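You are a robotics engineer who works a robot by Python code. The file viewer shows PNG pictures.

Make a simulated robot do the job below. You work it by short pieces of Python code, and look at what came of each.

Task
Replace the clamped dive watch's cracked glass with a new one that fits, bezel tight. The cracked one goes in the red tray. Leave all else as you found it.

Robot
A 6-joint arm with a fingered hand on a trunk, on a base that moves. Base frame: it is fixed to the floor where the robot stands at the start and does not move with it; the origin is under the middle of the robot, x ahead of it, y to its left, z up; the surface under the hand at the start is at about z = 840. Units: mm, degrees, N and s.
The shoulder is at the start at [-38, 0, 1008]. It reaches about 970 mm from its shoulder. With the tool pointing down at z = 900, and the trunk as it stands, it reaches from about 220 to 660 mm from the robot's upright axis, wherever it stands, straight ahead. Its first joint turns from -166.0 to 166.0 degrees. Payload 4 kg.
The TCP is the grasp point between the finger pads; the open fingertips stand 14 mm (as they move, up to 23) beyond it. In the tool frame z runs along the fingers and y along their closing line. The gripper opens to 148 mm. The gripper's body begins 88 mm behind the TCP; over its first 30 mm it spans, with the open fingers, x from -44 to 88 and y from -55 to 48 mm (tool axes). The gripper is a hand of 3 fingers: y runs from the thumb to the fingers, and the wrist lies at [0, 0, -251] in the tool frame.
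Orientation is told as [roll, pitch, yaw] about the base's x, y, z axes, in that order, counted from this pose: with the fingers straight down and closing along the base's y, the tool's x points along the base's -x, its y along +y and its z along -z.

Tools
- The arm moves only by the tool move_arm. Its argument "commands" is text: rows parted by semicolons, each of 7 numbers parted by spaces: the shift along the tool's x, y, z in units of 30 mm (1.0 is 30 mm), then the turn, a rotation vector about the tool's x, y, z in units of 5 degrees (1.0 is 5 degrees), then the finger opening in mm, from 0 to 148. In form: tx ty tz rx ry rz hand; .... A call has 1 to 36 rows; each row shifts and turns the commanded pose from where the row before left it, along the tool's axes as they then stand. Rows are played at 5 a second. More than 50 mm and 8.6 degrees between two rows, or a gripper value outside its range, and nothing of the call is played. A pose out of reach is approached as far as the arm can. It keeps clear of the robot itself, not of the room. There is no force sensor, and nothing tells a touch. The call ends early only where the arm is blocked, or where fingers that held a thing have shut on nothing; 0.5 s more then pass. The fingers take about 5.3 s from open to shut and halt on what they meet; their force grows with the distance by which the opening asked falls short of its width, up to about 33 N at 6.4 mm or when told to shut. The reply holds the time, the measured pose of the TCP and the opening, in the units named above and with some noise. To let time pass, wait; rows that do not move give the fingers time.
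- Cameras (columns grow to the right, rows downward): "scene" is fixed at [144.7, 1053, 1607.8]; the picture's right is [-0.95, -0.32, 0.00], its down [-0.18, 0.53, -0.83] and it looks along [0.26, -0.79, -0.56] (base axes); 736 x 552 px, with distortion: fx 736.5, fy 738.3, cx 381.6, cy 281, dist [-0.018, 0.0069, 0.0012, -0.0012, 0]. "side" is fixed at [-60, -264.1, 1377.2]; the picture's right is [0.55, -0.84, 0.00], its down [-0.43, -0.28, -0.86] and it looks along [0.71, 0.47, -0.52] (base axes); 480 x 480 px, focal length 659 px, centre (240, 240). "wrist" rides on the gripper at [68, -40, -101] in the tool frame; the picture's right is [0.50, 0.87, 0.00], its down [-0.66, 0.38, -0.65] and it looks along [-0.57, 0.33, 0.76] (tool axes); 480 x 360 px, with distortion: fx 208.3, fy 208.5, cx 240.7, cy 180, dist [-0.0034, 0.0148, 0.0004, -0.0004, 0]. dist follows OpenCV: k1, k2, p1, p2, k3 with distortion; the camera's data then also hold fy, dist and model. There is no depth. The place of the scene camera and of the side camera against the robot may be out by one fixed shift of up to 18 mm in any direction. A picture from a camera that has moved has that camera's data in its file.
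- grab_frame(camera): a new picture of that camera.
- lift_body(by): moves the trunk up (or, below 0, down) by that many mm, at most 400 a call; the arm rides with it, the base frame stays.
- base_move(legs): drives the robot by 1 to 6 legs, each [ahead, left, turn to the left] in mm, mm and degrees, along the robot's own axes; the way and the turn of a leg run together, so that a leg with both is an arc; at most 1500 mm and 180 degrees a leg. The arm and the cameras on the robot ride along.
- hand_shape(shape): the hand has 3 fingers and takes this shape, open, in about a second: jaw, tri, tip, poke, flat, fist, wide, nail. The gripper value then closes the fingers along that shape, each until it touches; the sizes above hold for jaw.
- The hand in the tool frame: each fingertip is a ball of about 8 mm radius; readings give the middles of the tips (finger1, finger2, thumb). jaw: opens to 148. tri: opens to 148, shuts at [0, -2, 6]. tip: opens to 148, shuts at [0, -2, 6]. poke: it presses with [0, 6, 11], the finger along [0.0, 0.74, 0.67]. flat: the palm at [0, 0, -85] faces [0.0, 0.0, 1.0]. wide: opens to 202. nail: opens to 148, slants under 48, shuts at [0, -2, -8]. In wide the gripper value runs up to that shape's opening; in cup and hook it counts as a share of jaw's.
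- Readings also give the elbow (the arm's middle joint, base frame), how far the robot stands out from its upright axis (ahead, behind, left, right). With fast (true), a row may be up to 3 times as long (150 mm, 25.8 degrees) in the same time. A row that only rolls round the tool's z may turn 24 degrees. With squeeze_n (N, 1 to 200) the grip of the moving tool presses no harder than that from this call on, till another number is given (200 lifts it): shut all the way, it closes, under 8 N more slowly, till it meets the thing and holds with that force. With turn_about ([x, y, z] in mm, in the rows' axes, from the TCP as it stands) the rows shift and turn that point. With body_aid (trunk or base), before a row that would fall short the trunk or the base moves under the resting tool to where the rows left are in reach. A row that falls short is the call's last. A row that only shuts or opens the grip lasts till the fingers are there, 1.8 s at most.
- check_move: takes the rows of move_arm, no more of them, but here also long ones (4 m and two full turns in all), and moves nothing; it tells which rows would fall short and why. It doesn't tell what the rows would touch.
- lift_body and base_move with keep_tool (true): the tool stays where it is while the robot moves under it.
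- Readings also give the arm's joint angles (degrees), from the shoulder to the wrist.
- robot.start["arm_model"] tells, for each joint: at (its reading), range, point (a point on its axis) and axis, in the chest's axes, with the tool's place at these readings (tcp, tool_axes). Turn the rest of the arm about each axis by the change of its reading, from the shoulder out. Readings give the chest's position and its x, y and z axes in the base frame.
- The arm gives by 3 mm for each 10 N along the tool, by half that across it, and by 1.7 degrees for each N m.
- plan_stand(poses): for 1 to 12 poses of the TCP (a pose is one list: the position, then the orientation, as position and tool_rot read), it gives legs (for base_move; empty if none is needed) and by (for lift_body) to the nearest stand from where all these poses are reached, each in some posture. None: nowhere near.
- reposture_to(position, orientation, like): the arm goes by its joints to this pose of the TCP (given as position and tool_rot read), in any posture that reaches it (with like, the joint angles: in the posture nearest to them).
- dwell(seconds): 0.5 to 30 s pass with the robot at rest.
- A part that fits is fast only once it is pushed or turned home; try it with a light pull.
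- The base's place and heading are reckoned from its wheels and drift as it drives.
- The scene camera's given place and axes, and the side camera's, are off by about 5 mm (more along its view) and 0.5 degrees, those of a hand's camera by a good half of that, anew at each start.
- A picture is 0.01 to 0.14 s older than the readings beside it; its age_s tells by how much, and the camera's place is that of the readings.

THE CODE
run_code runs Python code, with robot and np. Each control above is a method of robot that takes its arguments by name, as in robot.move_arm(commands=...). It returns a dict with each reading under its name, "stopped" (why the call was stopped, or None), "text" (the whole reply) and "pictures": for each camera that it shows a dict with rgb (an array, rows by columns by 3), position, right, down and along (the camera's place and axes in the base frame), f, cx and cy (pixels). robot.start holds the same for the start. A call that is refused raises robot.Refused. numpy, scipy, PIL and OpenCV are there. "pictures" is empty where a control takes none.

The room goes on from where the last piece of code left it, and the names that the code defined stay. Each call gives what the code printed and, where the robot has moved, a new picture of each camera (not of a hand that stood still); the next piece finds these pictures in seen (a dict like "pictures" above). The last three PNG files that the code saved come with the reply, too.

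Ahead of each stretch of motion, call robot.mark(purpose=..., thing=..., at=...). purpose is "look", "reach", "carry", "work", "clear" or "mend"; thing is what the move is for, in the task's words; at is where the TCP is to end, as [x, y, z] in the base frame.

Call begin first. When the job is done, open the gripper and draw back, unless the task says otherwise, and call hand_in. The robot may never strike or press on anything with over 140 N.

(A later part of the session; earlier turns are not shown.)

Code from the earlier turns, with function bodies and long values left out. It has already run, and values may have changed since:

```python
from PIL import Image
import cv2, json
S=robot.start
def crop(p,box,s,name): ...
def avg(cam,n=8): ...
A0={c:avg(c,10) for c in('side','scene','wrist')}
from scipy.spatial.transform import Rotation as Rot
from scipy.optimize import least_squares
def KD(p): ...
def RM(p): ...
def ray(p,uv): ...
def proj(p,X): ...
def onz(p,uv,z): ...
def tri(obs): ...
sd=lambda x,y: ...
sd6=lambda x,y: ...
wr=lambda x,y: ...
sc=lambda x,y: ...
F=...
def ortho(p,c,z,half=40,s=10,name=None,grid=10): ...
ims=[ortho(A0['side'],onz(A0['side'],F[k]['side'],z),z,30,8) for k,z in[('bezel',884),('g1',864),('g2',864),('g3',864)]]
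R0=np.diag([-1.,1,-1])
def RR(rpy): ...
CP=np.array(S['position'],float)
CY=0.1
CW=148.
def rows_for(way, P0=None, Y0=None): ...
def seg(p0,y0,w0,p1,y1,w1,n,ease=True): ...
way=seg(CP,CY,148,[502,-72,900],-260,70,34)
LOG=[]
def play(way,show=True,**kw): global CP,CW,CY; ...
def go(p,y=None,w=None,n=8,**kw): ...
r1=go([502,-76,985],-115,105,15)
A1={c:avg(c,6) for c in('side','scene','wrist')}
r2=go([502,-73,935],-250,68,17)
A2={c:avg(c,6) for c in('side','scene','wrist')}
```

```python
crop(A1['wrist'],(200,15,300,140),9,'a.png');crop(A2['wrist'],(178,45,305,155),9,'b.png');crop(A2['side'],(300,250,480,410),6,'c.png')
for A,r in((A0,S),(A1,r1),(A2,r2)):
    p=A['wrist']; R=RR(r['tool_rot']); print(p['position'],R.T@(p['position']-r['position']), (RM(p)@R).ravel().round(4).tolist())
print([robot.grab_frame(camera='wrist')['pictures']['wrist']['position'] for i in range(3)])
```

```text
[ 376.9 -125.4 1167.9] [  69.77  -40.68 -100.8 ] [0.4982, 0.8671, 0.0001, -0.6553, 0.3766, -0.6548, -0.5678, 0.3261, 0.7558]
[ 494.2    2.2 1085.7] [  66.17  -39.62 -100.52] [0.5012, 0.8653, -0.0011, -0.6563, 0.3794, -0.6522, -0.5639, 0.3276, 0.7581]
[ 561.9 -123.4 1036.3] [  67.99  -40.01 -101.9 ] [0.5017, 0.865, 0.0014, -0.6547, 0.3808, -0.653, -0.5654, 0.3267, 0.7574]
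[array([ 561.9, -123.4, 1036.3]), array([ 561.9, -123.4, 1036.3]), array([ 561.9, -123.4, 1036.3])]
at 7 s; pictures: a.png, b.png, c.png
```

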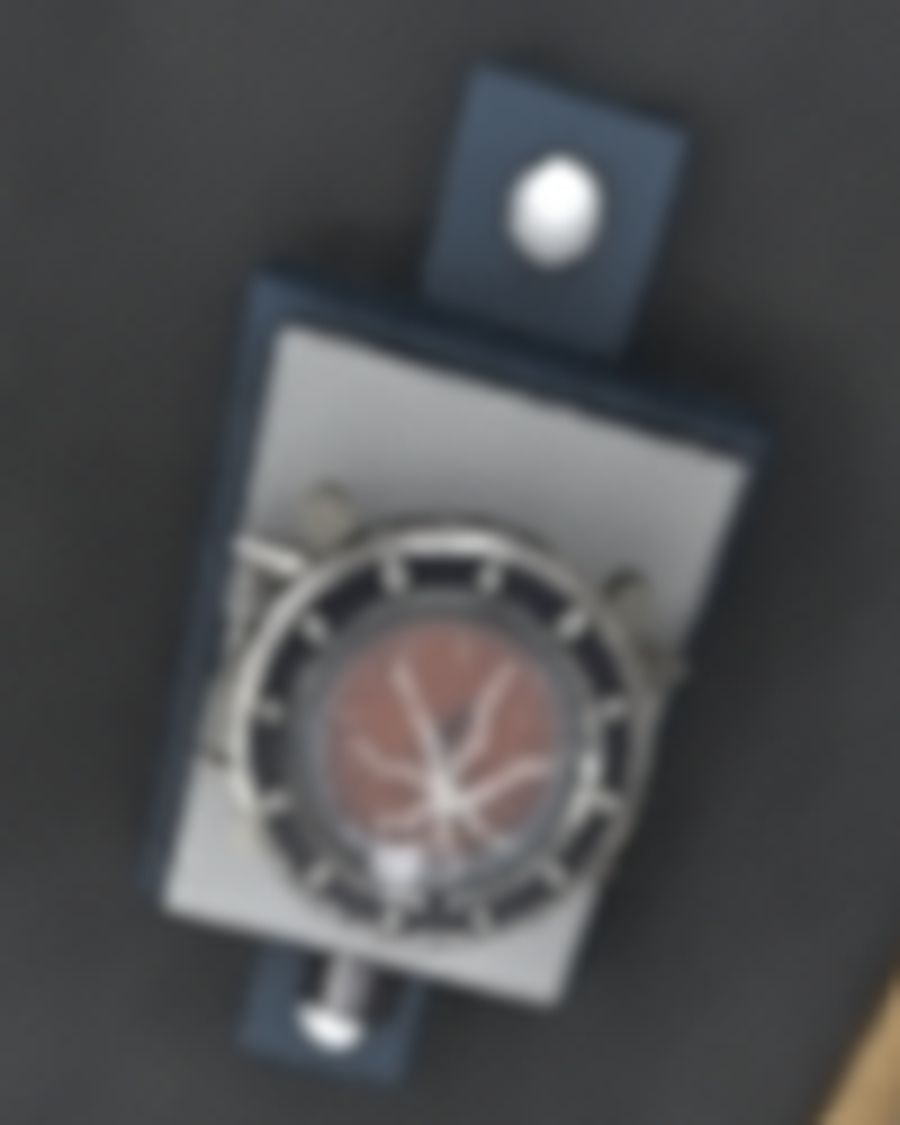

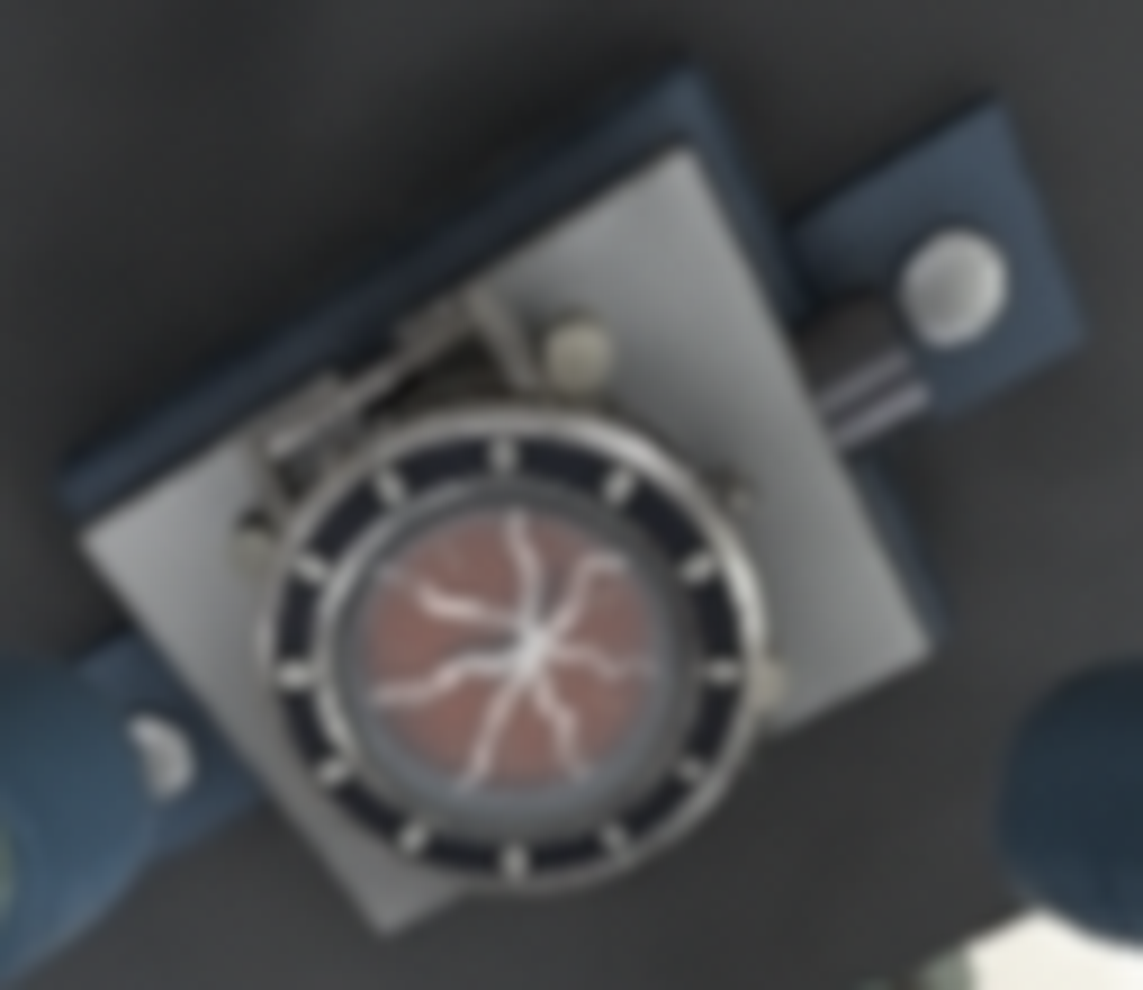

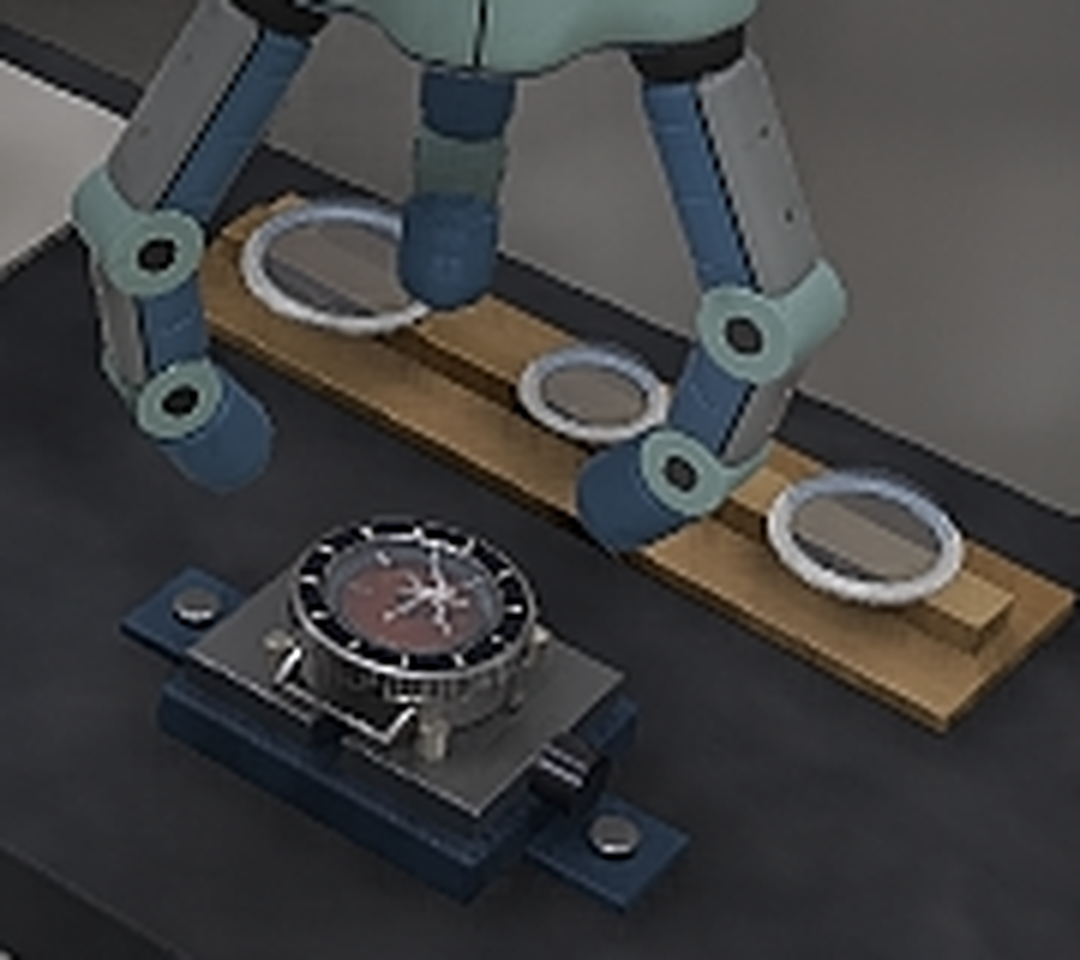

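```python
w1=lambda x,y:(200+x/9,15+y/9); w2=lambda x,y:(178+x/9,45+y/9); t3=lambda x,y:(x/3,y/3)
V={'side':A0['side'],'scene':A0['scene'],'w0':A0['wrist'],'w1':A1['wrist'],'w2':A2['wrist']}
OB={k:{('w0' if c=='wrist' else c):uv for c,uv in o.items()} for k,o in F.items() if k not in('g1','g2','g3','bezel')}
def add(v,f,**k):
    for n,xy in k.items(): OB.setdefault(n,{})[v]=f(*xy)
add('w1',w1,pNP=(283,325),pFP=(754,463),pFM=(555,1008),pNM=(162,908),boltP=(555,215),tPN=(476,60),tPF=(692,130),tMN=(238,1045),tMF=(402,1087))
add('w2',w2,pFM=(688,146),pNM=(932,655),pNP=(385,937),pFP=(80,540),boltM=(953,292),tMF=(998,98),tMN=(1087,340))
add('side',sd,tPN=(52,338),tPF=(168,243),tMN=(890,806),tMF=(1001,692))
add('w0',wr,tMN=(479,92),tMF=(415,180),tPN=(875,413),tPF=(808,483))
add('w1',t3,rNM=(845,473),rFM=(944,503)); add('w2',t3,rNP=(212,281))
add('w0',t3,signBF=(948,430)); add('w2',t3,signBF=(478,592)); OB['signBF']['side']=(238.5,337.5);OB['signBF']['scene']=(380,313)
TK={'w1':[w1(*a) for a in[(395,578),(490,578),(571,622),(607,708),(600,805),(557,882),(481,922),(393,922),(319,880),(275,803),(272,710),(316,628)]],
'w2':[w2(*a) for a in[(503,455),(619,487),(697,568),(720,671),(692,771),(615,839),(515,862),(413,838),(333,771),(294,674),(312,570),(390,488)]],
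'side':[sd(*a) for a in[(463,188),(548,190),(631,212),(690,257),(706,315),(679,367),(615,399),(525,400),(441,375),(381,325),(366,266),(394,215)]]}
def adj(p,e):  # e: shift (camera axes), rot (deg, camera axes)
    M=RM(p); q=dict(p); q['position']=p['position']+M.T@e[:3]
    M2=Rot.from_rotvec(np.radians(e[3:])).as_matrix().T@M; q['right'],q['down'],q['along']=M2; return q
def BA(verbose=True):
    names=list(OB); vs=list(V)
    X0=np.array([tri([(V[v],uv) for v,uv in OB[n].items()])[0] for n in names])
    def unpack(x):
        m=x[:6]; e=x[6:6+6*len(vs)].reshape(-1,6); b=x[6+6*len(vs):][:5]; X=x[11+6*len(vs):].reshape(-1,3)
        C={v:adj(V[v],e[i]+(m if v[0]=='w' else 0)) for i,v in enumerate(vs)}
        return m,e,b,dict(zip(names,X)),C
    idx={}
    for v in TK:
        Q=np.array([onz(V[v],uv,884) for uv in TK[v]]); Q-=Q.mean(0); a=np.degrees(np.arctan2(Q[:,1],Q[:,0])); idx[v]=np.round((a+10)/30)
    def res(x):
        m,e,b,X,C=unpack(x); r=[m/np.array([2,2,2.5,.3,.3,.3])]
        for i,v in enumerate(vs): r.append(e[i]/(np.array([.5]*3+[.12]*3) if v[0]=='w' else np.array([10]*3+[.5]*3)))
        for v in vs:
            ns=[n for n in names if v in OB[n]]
            if ns: r.append((proj(C[v],[X[n] for n in ns])-[OB[n][v] for n in ns]).ravel()/.4)
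        for v in TK:
            a=np.radians(idx[v]*30+b[4]); r.append((proj(C[v],np.c_[b[0]+b[3]*np.cos(a),b[1]+b[3]*np.sin(a),0*a+b[2]])-TK[v]).ravel()/.3)
        r.append((proj(C['w0'],b[:3])[0]-F['bezel']['wrist'])/.4); r.append((proj(C['scene'],b[:3])[0]-F['bezel']['scene'])/.4)
        for g in (['pNP','pNM','pFP','pFM'],['tPN','tPF','tMN','tMF'],['boltP','boltM'],['rNM','rNP','rFM']):
            z=np.array([X[n][2] for n in g]); r.append((z-z.mean())/.2)
        return np.concatenate(r)
    x0=np.r_[np.zeros(6+6*len(vs)),502,-73,884,19,-10,X0.ravel()]
    s=least_squares(res,x0,loss='soft_l1'); m,e,b,X,C=unpack(s.x)
    sg=np.sqrt(np.diag(np.linalg.inv(s.jac.T@s.jac)))
    if verbose:
        print('rms',np.sqrt(np.mean(s.fun**2)),'mount',m,sg[:6]); print(dict(zip(vs,e))); print('bezel',b,sg[6+6*len(vs):][:5])
        for n in names: print(n,X[n])
    return m,b,X,C
MNT,BZ,XP,C=BA()
```

```text
rms 0.5796191288426528 mount [ 0.19 -0.48 -0.72 -0.22 -0.01 -0.2 ] [0.7  1.62 1.88 0.18 0.19 0.23]
{'side': array([ 7.88,  2.49, -2.7 ,  0.1 , -0.29,  0.37]), 'scene': array([-6.34, -2.22,  2.8 , -0.41,  0.01,  0.33]), 'w0': array([ 0.05,  0.23,  0.02, -0.1 ,  0.04, -0.1 ]), 'w1': array([-0.17, -0.11,  0.  , -0.  , -0.04,  0.  ]), 'w2': array([ 0.12, -0.14, -0.05,  0.06,  0.  ,  0.05])}
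bezel [508.27 -71.52 876.18  19.41  -9.73] [0.47 0.45 2.67 0.15 0.31]
boltP [516.16 -24.17 846.21]
boltM [ 499.87 -119.    846.2 ]
pNP [488.1  -34.7  859.17]
pNM [476.85 -99.51 859.18]
pFM [ 528.11 -108.47  859.1 ]
pFP [539.3  -43.24 859.12]
rNM [ 565.86 -160.92  844.47]
rNP [610.41  35.07 844.53]
rFM [ 616.96 -172.56  844.48]
signF [672.71  57.66 838.26]
tPN [506.2  -12.29 842.89]
tPF [529.79 -16.11 842.9 ]
tMN [ 486.67 -126.44  842.88]
tMF [ 510.24 -130.68  842.95]
signBF [478.75  89.05 842.52]
at 7 s; pictures: none, as the robot has not moved
```

```python
def cam(A,c):
    if c=='wrist': return adj(A[c],MNT)
    q=dict(C[c]); q['rgb']=A[c]['rgb']; q['rgbf']=A[c].get('rgbf'); return q
def circ(c,r,n=90):
    a=np.linspace(0,2*np.pi,n); return np.c_[c[0]+r*np.cos(a),c[1]+r*np.sin(a),0*a+c[2]]
def ball(p,c,r=8):
    d=c-p['position'];d/=np.linalg.norm(d);u=np.cross(d,[1,0,0.]);u/=np.linalg.norm(u);v=np.cross(d,u);a=np.linspace(0,2*np.pi,60)[:,None]
    return c+r*(u*np.cos(a)+v*np.sin(a))
COL=[(0,255,0),(255,255,0),(255,0,255),(0,255,255),(255,80,0),(255,255,255)]
def over(p,box,s,curves,name=None,gain=1.):
    im=Image.fromarray(p['rgb']).crop(box); im=np.array(im.resize((im.width*s,im.height*s),Image.LANCZOS))
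    im=(255*(im/255.)**(1/gain)).astype(np.uint8)
    for i,X in enumerate(curves):
        for u in (proj(p,X)-box[:2])*s: cv2.circle(im,(int(u[0]),int(u[1])),1,COL[i%6],-1)
    if name: Image.fromarray(im).save(name)
    return im
def tips(r): return np.array(r['position'])+np.array(r['fingertips'])@RR(r['tool_rot']).T
p=cam(A2,'wrist'); over(p,(130,80,370,250),5,[ball(p,t) for t in tips(r2)]+[circ(BZ,22.5)],'a.png',1.4)
p=cam(A2,'side'); over(p,(310,270,430,380),9,[ball(p,t) for t in tips(r2)]+[circ(BZ,22.5),circ(BZ[:3]-[0,0,8],22.5)],'b.png',1.4)
p=cam(A0,'side'); over(p,(338,330,398,385),18,[],'c.png',1.6)
for n,o in dict(pinNP=[('side',sd(308,366)),('w1',w1(328,518))],pinFM=[('side',sd(752,355)),('w2',w2(577,357))],pinNM=[('side',sd(570,512)),('w2',w2(757,685))],crack=[('side',sd(577,288)),('w2',w2(532,652)),('w1',w1(447,800))]).items():
    X,e=tri([(C[v],uv) for v,uv in o]); print(n,X,e,np.linalg.norm(X[:2]-BZ[:2]))
```

```text
pinNP [493.99 -50.67 865.58] [np.float64(0.3), np.float64(0.3)] 25.279663497500522
pinFM [522.97 -92.34 865.96] [np.float64(0.5), np.float64(0.5)] 25.48477536800109
pinNM [488.04 -85.61 864.94] [np.float64(0.0), np.float64(0.0)] 24.65975943903403
crack [509.33 -75.44 878.01] [np.float64(0.4), np.float64(0.4), np.float64(0.2)] 4.0575674457259066
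at 7 s; pictures: a.png, b.png, c.png
```

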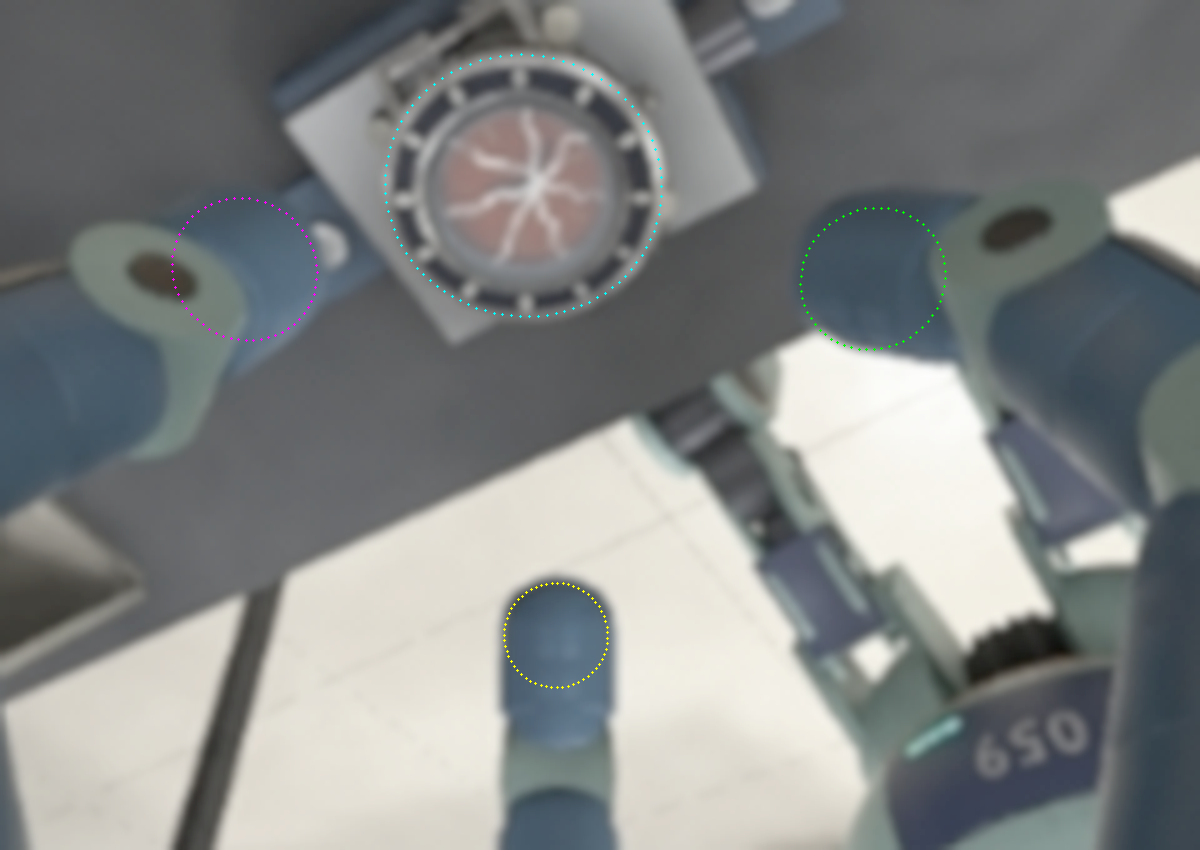

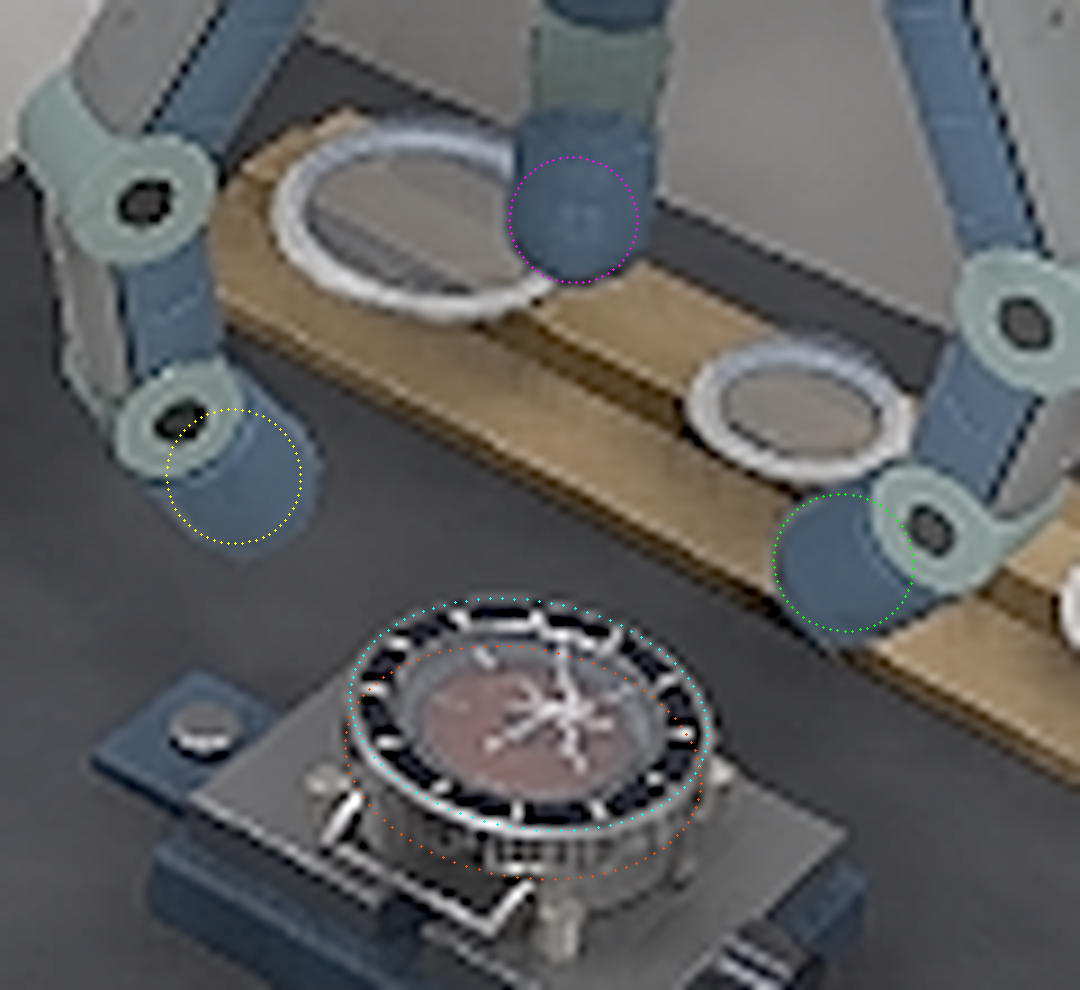

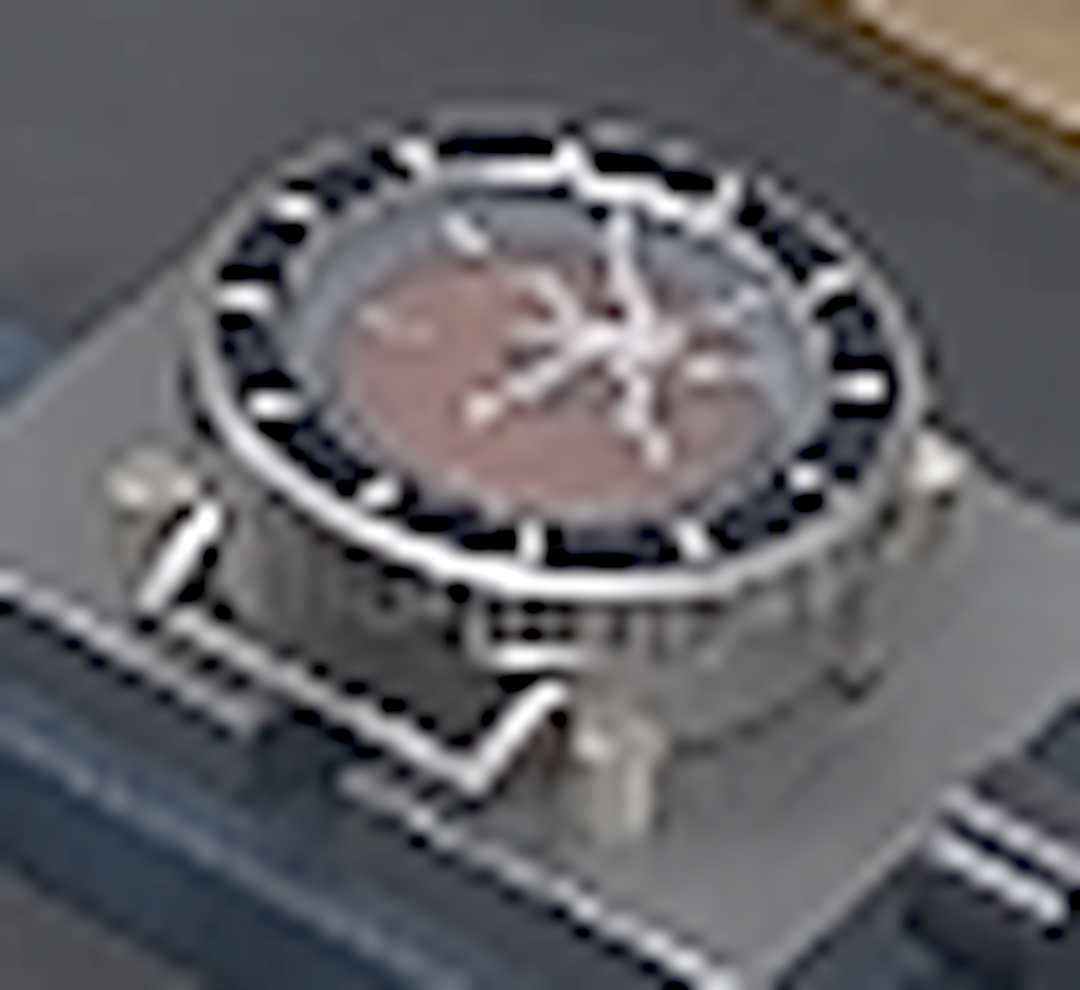

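```python
robot.mark(purpose='reach',thing='bezel',at=[508.6,-71.6,880])
tgt=np.array([508.8,-71.6,880.])
n=8;t=np.arange(1,n+1)/n; s=t*t*(3-2*t); sx=np.minimum(1,t*1.6); sx=sx*sx*(3-2*sx)
r3=play([(np.r_[CP[:2]+(tgt[:2]-CP[:2])*a,CP[2]+(tgt[2]-CP[2])*b],CY-10*c,68-10*min(1,2*c)) for a,b,c in zip(sx,s,t)])
A3={c:avg(c,6) for c in('side','wrist')}
CAMOFF=np.array([68,-39.6,-101.]); CAMR=np.array([[0.5003,0.8658,0.0001],[-0.6554,0.3789,-0.6533],[-0.5657,0.3268,0.7571]])
def toolcam(p):
    R=RM(p).T@CAMR; return p['position']-R@CAMOFF,R
print(toolcam(A3['wrist'])[0])
p=cam(A3,'wrist'); over(p,(150,90,330,250),6,[ball(p,t) for t in tips(r3)]+[circ(BZ,22.5)],'a.png',1.4)
p=cam(A3,'side'); over(p,(310,290,430,400),9,[ball(p,t) for t in tips(r3)]+[circ(BZ,22.5)],'b.png',1.4)
```

```text
cmd [508.8 -71.6 880. ] -260.0 58 | t 9.4 pos [507.7, -72.1, 878.8] rot [0.1, 0.0, 100.0] w 57.6 tips [[32.1, 19.2, 5.7], [-32.4, 19.5, 6.2], [0.3, -36.8, 5.6]] j [8.0, 23.6, 0.0, 89.8, 1.8, 55.6, 161.1] stopped None
[508.4  -74.49 880.06]
at 9 s; pictures: scene, wrist, side, a.png, b.png
```

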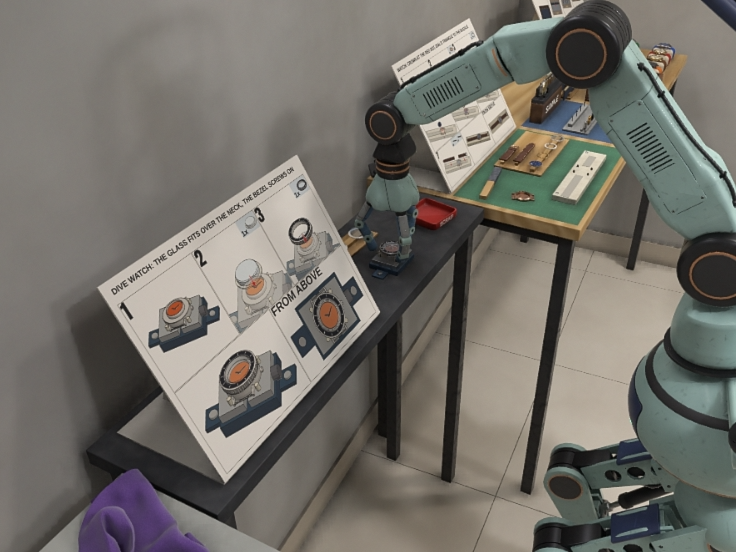

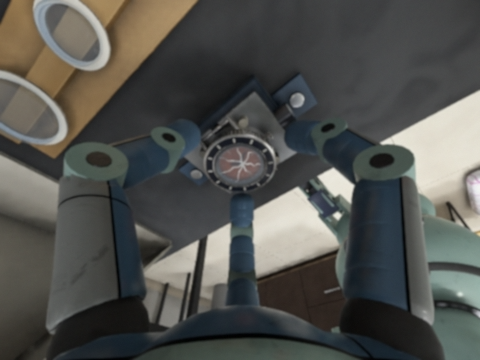

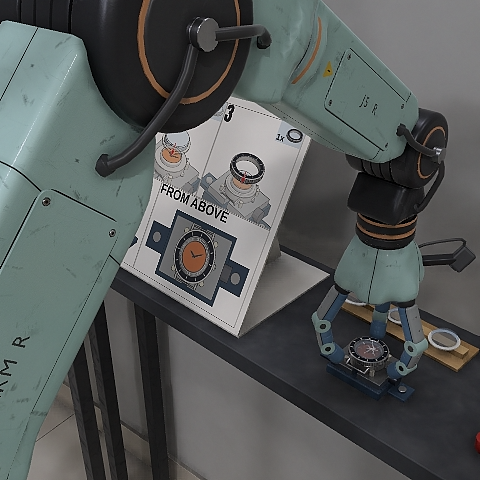

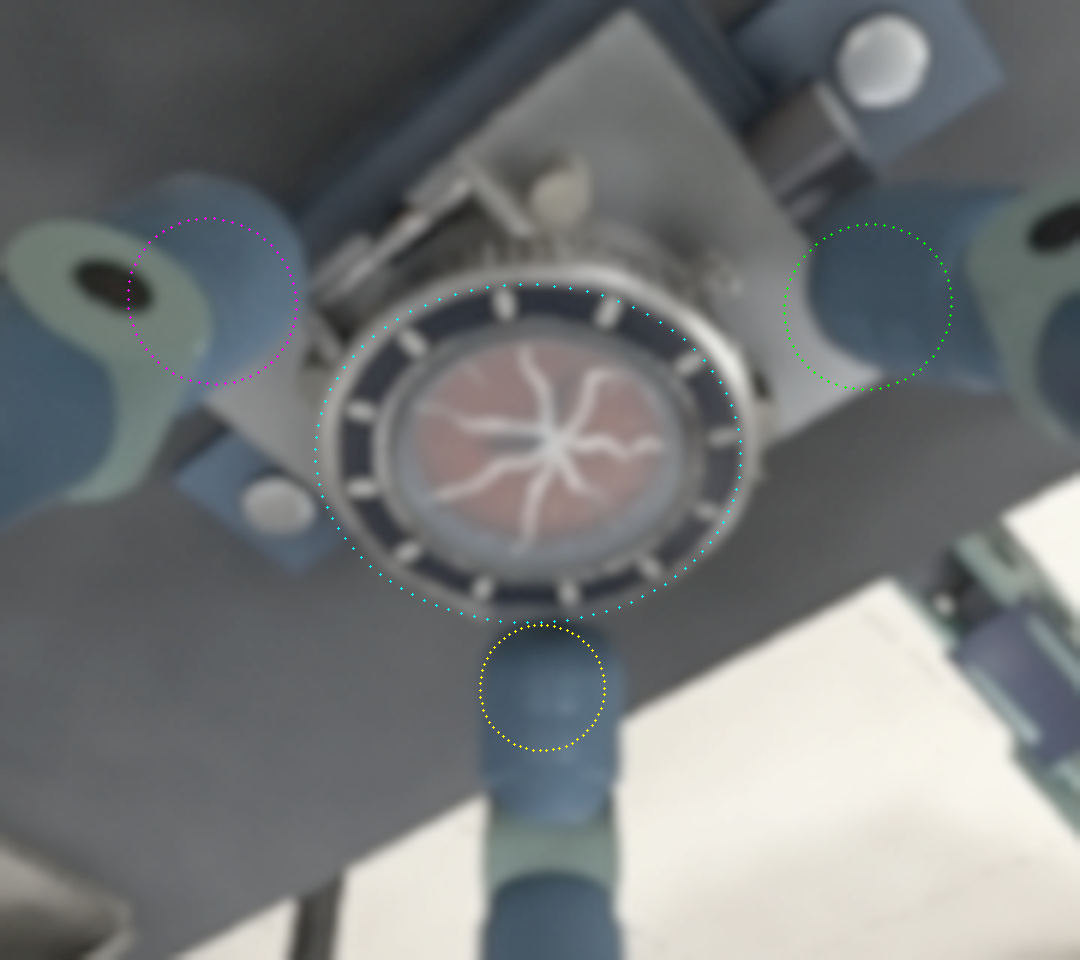

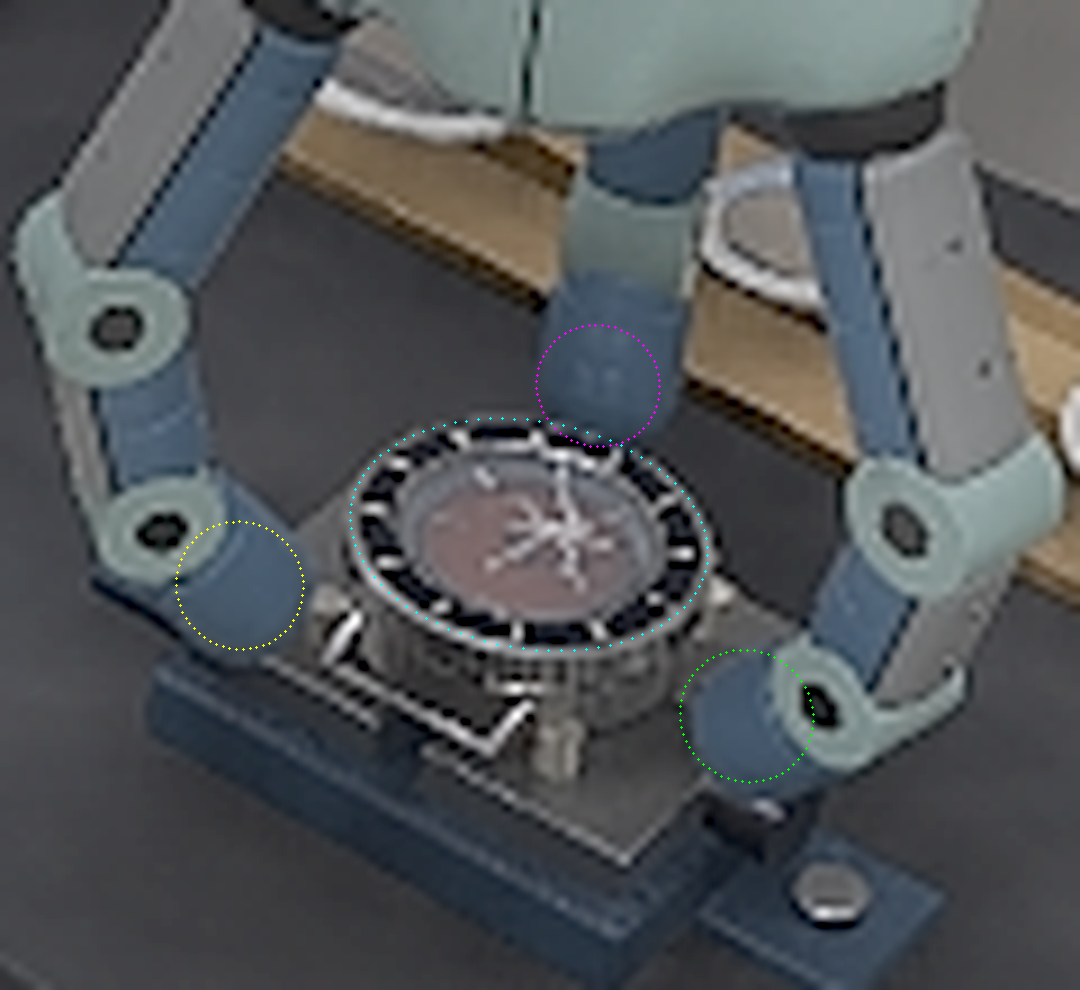

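```python
def wcam(p,P,R):
    q=dict(p); q['position']=np.array(P,float)+R@CAMOFF; q['right'],q['down'],q['along']=CAMR@R.T; return q
def best(p,r,P=None,Y=None):
    Pc,Rc=toolcam(p); Ps=[Pc,np.array(r['position'])]; Rs=[Rc,RR(r['tool_rot'])]
    if P is not None: Ps.append(np.array(P,float)); Rs.append(RR([0,0,Y]))
    return wcam(p,np.mean(Ps,0),Rot.from_matrix(Rs).mean().as_matrix())
V['w0']=best(A0['wrist'],S,[446.2,-84.7,1067.7],0)
for k,A,L in(('w1',A1,LOG[0]),('w2',A2,LOG[1]),('w3',A3,LOG[2])): V[k]=best(A['wrist'],L[3],L[0],L[1])
w3=lambda x,y:(150+x/6,90+y/6)
TK['w3']=[w3(*a) for a in[(505,304),(607,313),(689,363),(723,436),(706,512),(651,568),(569,594),(483,587),(407,552),(363,487),(361,411),(412,344)]]
add('w3',w3,pFM=(628,6),boltM=(882,63),boltP=(277,507),tMN=(1005,78),tPF=(172,483),tPN=(298,575))
MNT,BZ,XP,C=BA()
def ccam(p,P=None,Y=None): # wrist camera at the commanded pose
    return adj(wcam(p,CP if P is None else P,RR([0,0,CY if Y is None else Y])),MNT)
def fit_ticks(p,uvs,z0):
    Q=np.array([onz(p,uv,z0) for uv in uvs]); c=Q.mean(0); a=np.degrees(np.arctan2(Q[:,1]-c[1],Q[:,0]-c[0])); ph=np.degrees(np.angle(np.exp(12j*np.radians(a)).mean()))/12; k=np.round((a-ph)/30)
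    f=lambda b:(proj(p,np.c_[b[0]+BZ[3]*np.cos(np.radians(k*30+b[3])),b[1]+BZ[3]*np.sin(np.radians(k*30+b[3])),0*k+b[2]])-uvs).ravel()
    s=least_squares(f,np.r_[c,ph]); return s.x,np.std(s.fun)
p=ccam(A3['wrist']); print(fit_ticks(p,TK['w3'],876),CP)
ctips=lambda r: CP+np.array(r['fingertips'])@RR([0,0,CY]).T
over(p,(150,90,330,250),6,[ball(p,t,8.5) for t in ctips(r3)]+[circ(np.r_[CP[:2],BZ[2]],22.5)],'a.png',1.4)
```

```text
rms 0.5604309915806971 mount [-0.23 -0.49 -0.66 -0.18 -0.   -0.16] [0.62 1.57 1.83 0.15 0.18 0.21]
{'side': array([ 7.5 ,  2.31, -3.09,  0.07, -0.29,  0.36]), 'scene': array([-6.38, -1.26,  1.19, -0.4 , -0.01,  0.33]), 'w0': array([ 0.1 ,  0.1 , -0.05, -0.04,  0.05, -0.09]), 'w1': array([-0.09, -0.15,  0.21,  0.  , -0.02, -0.  ]), 'w2': array([ 0.06,  0.08, -0.02,  0.01, -0.02,  0.02]), 'w3': array([-0.09, -0.06, -0.16,  0.01, -0.  ,  0.03])}
bezel [508.53 -71.25 875.57  19.42  -9.78] [0.39 0.41 2.47 0.12 0.29]
boltP [516.71 -23.73 845.34]
boltM [ 500.23 -118.8   845.35]
pNP [488.35 -34.36 858.47]
pNM [477.11 -99.29 858.49]
pFM [ 528.53 -108.23  858.4 ]
pFP [539.63 -42.9  858.42]
rNM [ 566.3  -160.77  843.76]
rNP [610.76  35.46 843.81]
rFM [ 617.49 -172.43  843.77]
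signF [671.99  57.56 838.35]
tPN [506.43 -11.88 842.25]
tPF [529.89 -15.65 842.32]
tMN [ 487.04 -126.24  842.22]
tMF [ 510.55 -130.51  842.32]
signBF [478.97  89.5  841.67]
(array([508.77, -69.98, 875.74,  -9.8 ]), np.float64(0.13453649130285333)) [508.8 -71.6 880. ]
at 9 s; pictures: a.png
```

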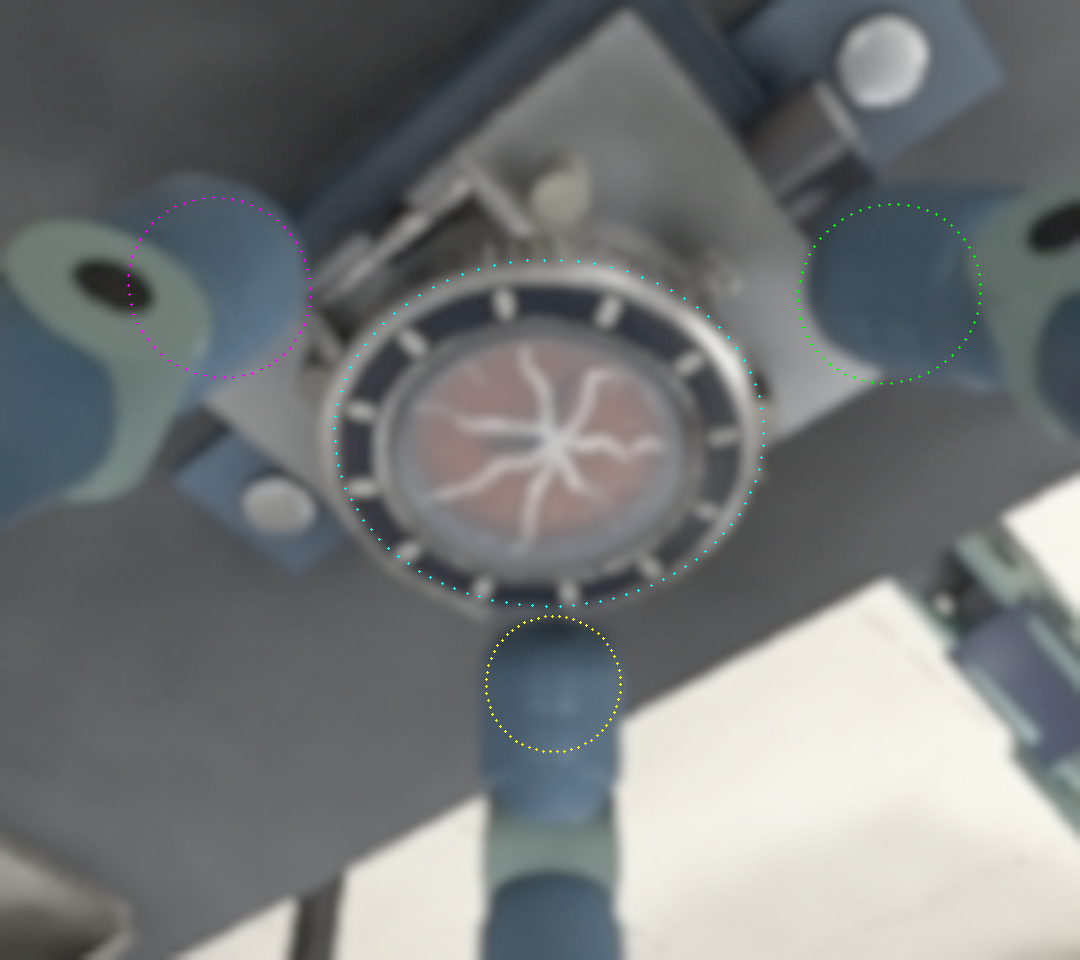

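```python
robot.mark(purpose='reach',thing='bezel',at=[508.7,-70.4,879.5])
G=np.array([508.7,-70.4,879.5])
r4=play([(G,CY,50),(G,CY,36),(G,CY,36)],squeeze_n=28)
A4={c:avg(c,4) for c in('side','wrist')}
p=ccam(A4['wrist']); ia=over(p,(170,100,310,230),5,[circ(np.r_[CP[:2],BZ[2]],22.5)],None,1.4)
if 41<r4['grip_width']<49:
    robot.mark(purpose='work',thing='bezel',at=list(G))
    r5=play([(G+[0,0,.03*i],CY+8*i,36) for i in range(1,6)])
    A5={c:avg(c,4) for c in('side','wrist')}
    p=ccam(A5['wrist']); ib=over(p,(170,100,310,230),5,[circ(np.r_[CP[:2],BZ[2]],22.5)],None,1.4)
    Image.fromarray(np.hstack([ia,ib])).save('a.png')
    Image.fromarray(np.hstack([over(cam(A,'side'),(325,310,415,390),8,[circ(BZ,22.5)],None,1.4) for A in(A4,A5)])).save('b.png')
```

```text
cmd [508.7 -70.4 879.5] -260.0 36 | t 10.8 pos [508.1, -70.6, 880.2] rot [0.3, -0.3, 100.0] w 43.9 tips [[22.6, 13.4, 5.1], [-25.0, 14.6, 5.0], [0.1, -27.0, 5.5]] j [7.9, 23.9, 0.0, 89.4, 1.9, 56.0, 161.2] stopped None
cmd [508.7  -70.4  879.65] -220.0 36 | t 12.2 pos [506.7, -68.1, 879.3] rot [0.0, 0.0, 139.9] w 42.9 tips [[26.1, 13.9, 5.3], [-22.2, 13.8, 3.8], [0.1, -27.0, 5.5]] j [7.7, 23.4, 0.0, 90.2, 1.9, 55.4, 121.5] stopped None
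at 12 s; pictures: scene, wrist, side, a.png, b.png
```

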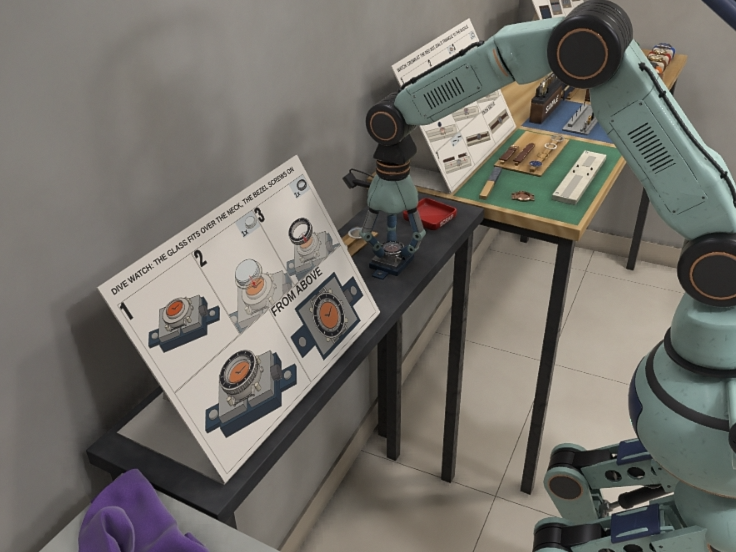

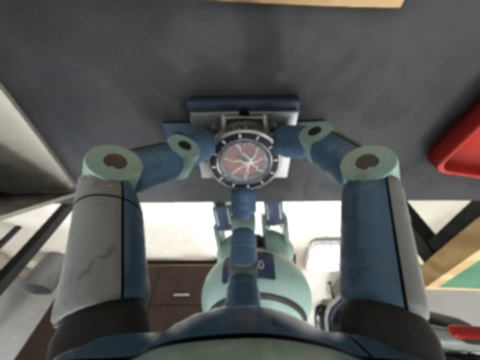

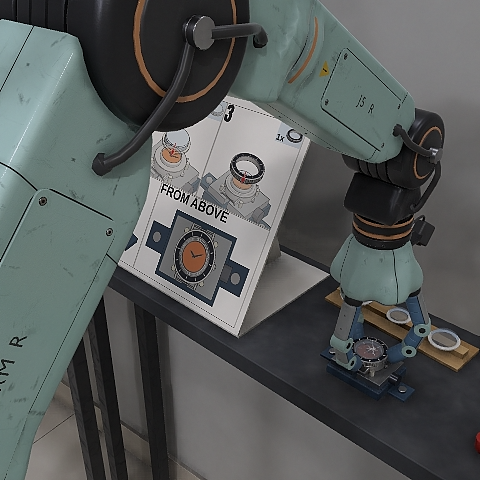

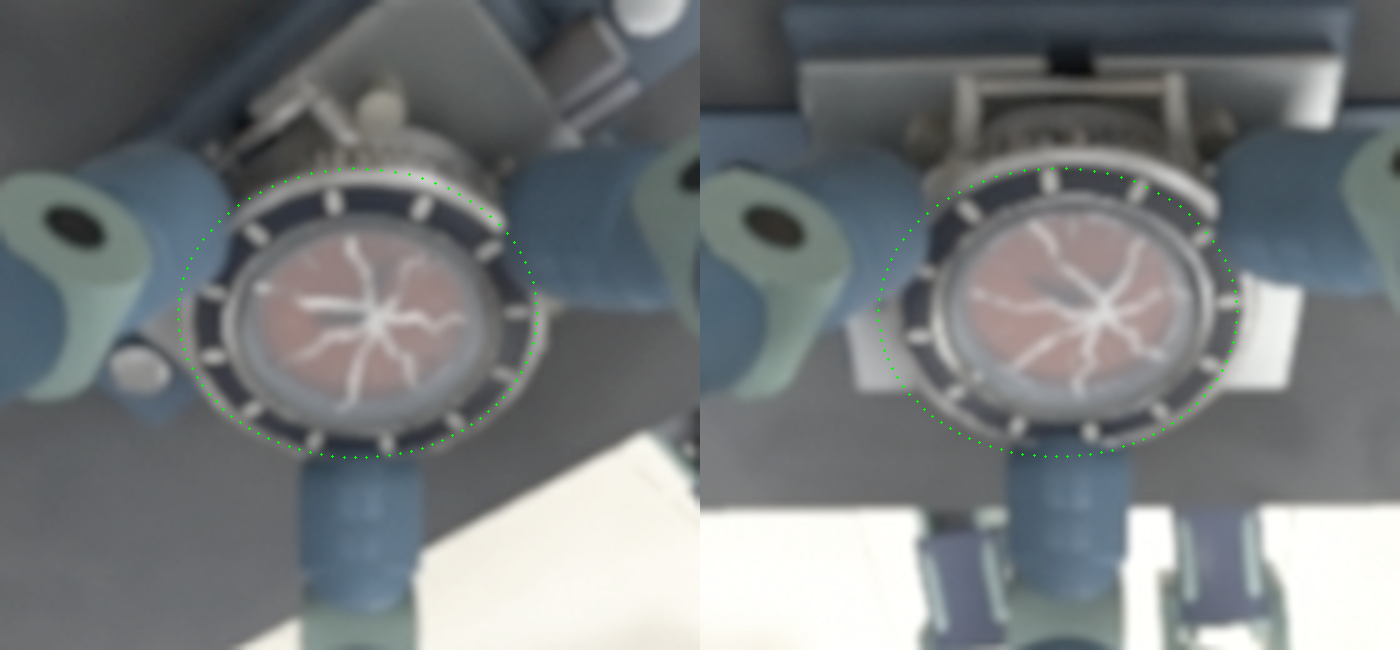

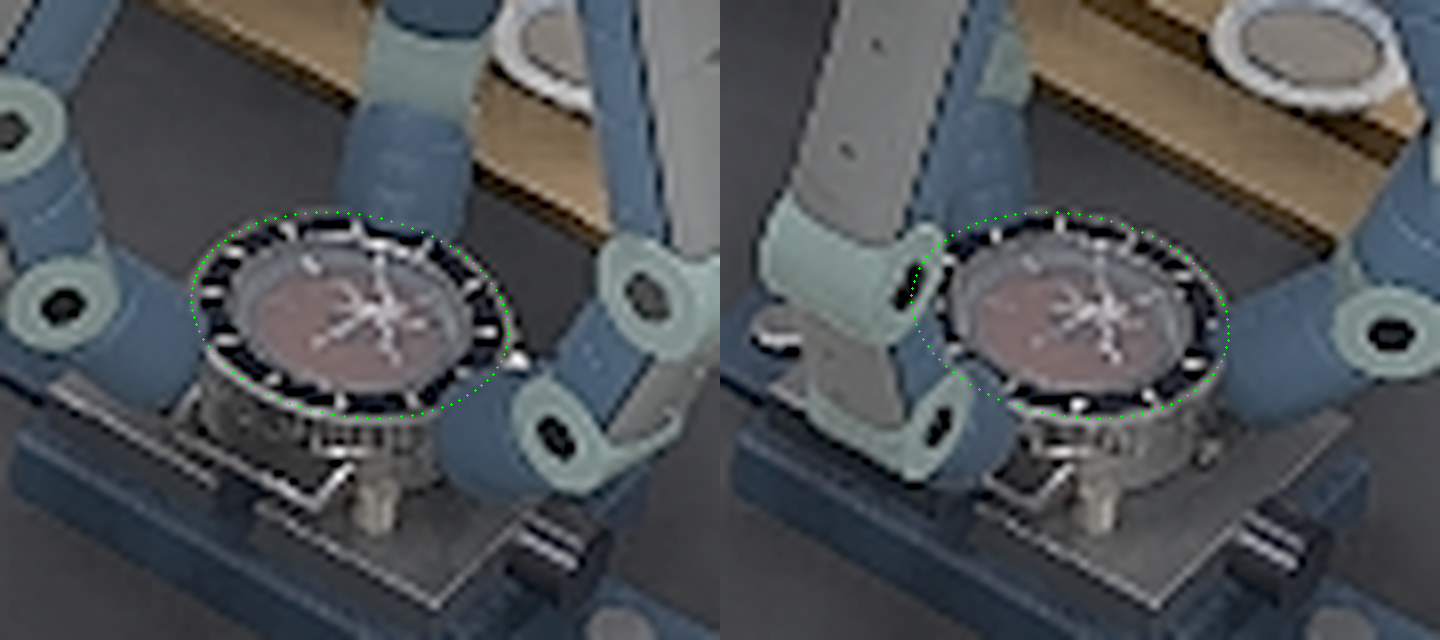

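```python
from scipy.ndimage import map_coordinates, gaussian_filter
from scipy.optimize import minimize
AM=S['arm_model']
def FK(r):
    q=r['joint angles']; P=np.array(AM['tcp'],float); R=np.array(AM['tool_axes']).T
    for i in range(6,-1,-1):
        a=np.array(AM['axis'][i]); 
        if np.linalg.norm(a)<.5: continue
        M=Rot.from_rotvec(a/np.linalg.norm(a)*np.radians(q[i]-AM['at'][i])).as_matrix(); o=np.array(AM['point'][i]); P=o+M@(P-o); R=M@R
    Cx=np.array(r['chest axes']).T; return np.array(r['chest position'])+Cx@P, Rot.from_matrix(Cx@R@R0).as_euler('xyz',degrees=True)
for L in LOG: print(L[0],L[3]['position'],*FK(L[3]))
def samp(p,g,X):
    uv=proj(p,X)-.5; return map_coordinates(g,[uv[:,1],uv[:,0]],order=1,mode='nearest')
def track(p,c0,fixxy=False,tilt=False,span=2.):
    g=gaussian_filter(p['rgb'].astype(float).mean(2),.5); k=np.arange(12)*30.
    def pts(b,da,r):
        a=np.radians(k+b[3]+da); x=r*np.cos(a);y=r*np.sin(a); return np.c_[b[0]+x,b[1]+y,b[2]+np.radians(b[4])*x+np.radians(b[5])*y]
    def score(b):
        v=samp(p,g,np.vstack([pts(b,0,BZ[3]),pts(b,7,BZ[3]),pts(b,-7,BZ[3]),pts(b,15,BZ[3]+.8),pts(b,15,BZ[3]-.8)])).reshape(5,12)
        return -np.mean(v[0]-v[1:].mean(0))
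    c=[]
    rg=[0] if fixxy else np.arange(-span,span+.1,1)
    for dx in rg:
        for dy in rg:
            for dz in ([-1,0,1,2,3,4] if fixxy else [0]):
                for ph in range(-15,15,3): b=np.r_[c0[0]+dx,c0[1]+dy,c0[2]+dz,ph,0,0]; c.append((score(b),tuple(b)))
    b=np.array(min(c)[1]); ix=[2,3] if fixxy else ([0,1,2,3,4,5] if tilt else [0,1,2,3])
    def f(x):
        bb=b.copy();bb[ix]+=x;return score(bb)
    s=minimize(f,np.zeros(len(ix)),method='Nelder-Mead',options=dict(initial_simplex=np.vstack([np.zeros(len(ix)),np.eye(len(ix))]),xatol=.01,fatol=.001,maxiter=2000)); b[ix]+=s.x
    return b,round(-s.fun,1)
for A,L in((A3,LOG[2]),(A4,LOG[3]),(A5,LOG[4])):
    b,s=track(ccam(A['wrist'],L[0],L[1]),BZ,span=3); print('in hand',b[:3]-L[0],b[3],s,'side',*track(cam(A,'side'),BZ,True))
```

```text
[502. -76. 985.] [501.8, -74.7, 985.3] [502.04 -75.58 985.58] [  -0.01   -0.01 -115.16]
[502. -73. 935.] [500.8, -72.5, 934.9] [501.61 -71.88 936.1 ] [  0.11  -0.26 109.73]
[508.8 -71.6 880. ] [507.7, -72.1, 878.8] [508.34 -72.72 880.33] [  0.05   0.04 100.04]
[508.7 -70.4 879.5] [508.1, -70.6, 880.2] [509.28 -71.63 879.48] [ 0.32 -0.16 99.98]
[508.7  -70.4  879.65] [506.7, -68.1, 879.3] [507.24 -68.96 880.  ] [ -0.04  -0.07 139.88]
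in hand [ 0.15  1.31 -3.78] -9.845923926838529 77.7 side [508.53 -71.25 875.66  -9.87   0.     0.  ] 86.6
in hand [-0.96  0.14 -3.76] -9.39904666977592 73.8 side [508.53 -71.25 875.58  -9.62   0.     0.  ] 79.7
in hand [ 1.35 -2.04 -3.72] -1.7234665103410118 77.8 side [508.53 -71.25 875.49  -2.18   0.     0.  ] 66.2
at 12 s; pictures: none, as the robot has not moved
```

```python
AX=np.array([508.5,-71.3])
def fcam(p,r):
    P,e=FK(r); return adj(wcam(p,P,RR(e)),MNT)
def look(r,n=4,z=None):
    A={c:avg(c,n) for c in('side','wrist')}; A['r']=r; P,e=FK(r); p=fcam(A['wrist'],r)
    b,s=track(p,np.r_[AX,BZ[2] if z is None else z],span=2); print('FK',P,e,'bezel(wrist)',b[:4],s,'in hand',b[:3]-P,'side',*track(cam(A,'side'),np.r_[BZ[:2],BZ[2] if z is None else z],True))
    Image.fromarray(np.hstack([over(p,(170,100,310,228),5,[],None,1.4),over(cam(A,'side'),(325,310,415,390),8,[circ(BZ,22.5)],None,1.4)])).save('a.png')
    return A
robot.mark(purpose='work',thing='bezel',at=[508.7,-71.3,880.5])
n=14
r6=play([(np.r_[508.7,-71.3,CP[2]+.9*i/n],CY+8.5*i,36) for i in range(1,n+1)]); A6=look(r6)
```

```text
cmd [508.7  -71.3  880.55] -101.0 36 | t 15.3 pos [509.8, -75.7, 880.0] rot [0.2, -0.1, -100.9] w 43.2 tips [[21.0, 18.3, 4.2], [-18.6, 14.0, 3.7], [-0.7, -29.0, 5.3]] j [8.2, 23.6, 0.0, 89.7, 1.7, 55.4, 1.9] stopped None
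FK [510.26 -75.18 879.86] [   0.24   -0.12 -100.9 ] bezel(wrist) [509.31 -70.42 875.9    3.12] 55.4 in hand [-0.95  4.76 -3.95] side [508.53 -71.25 875.67   3.07   0.     0.  ] 50.3
at 15 s; pictures: scene, wrist, side, a.png
```

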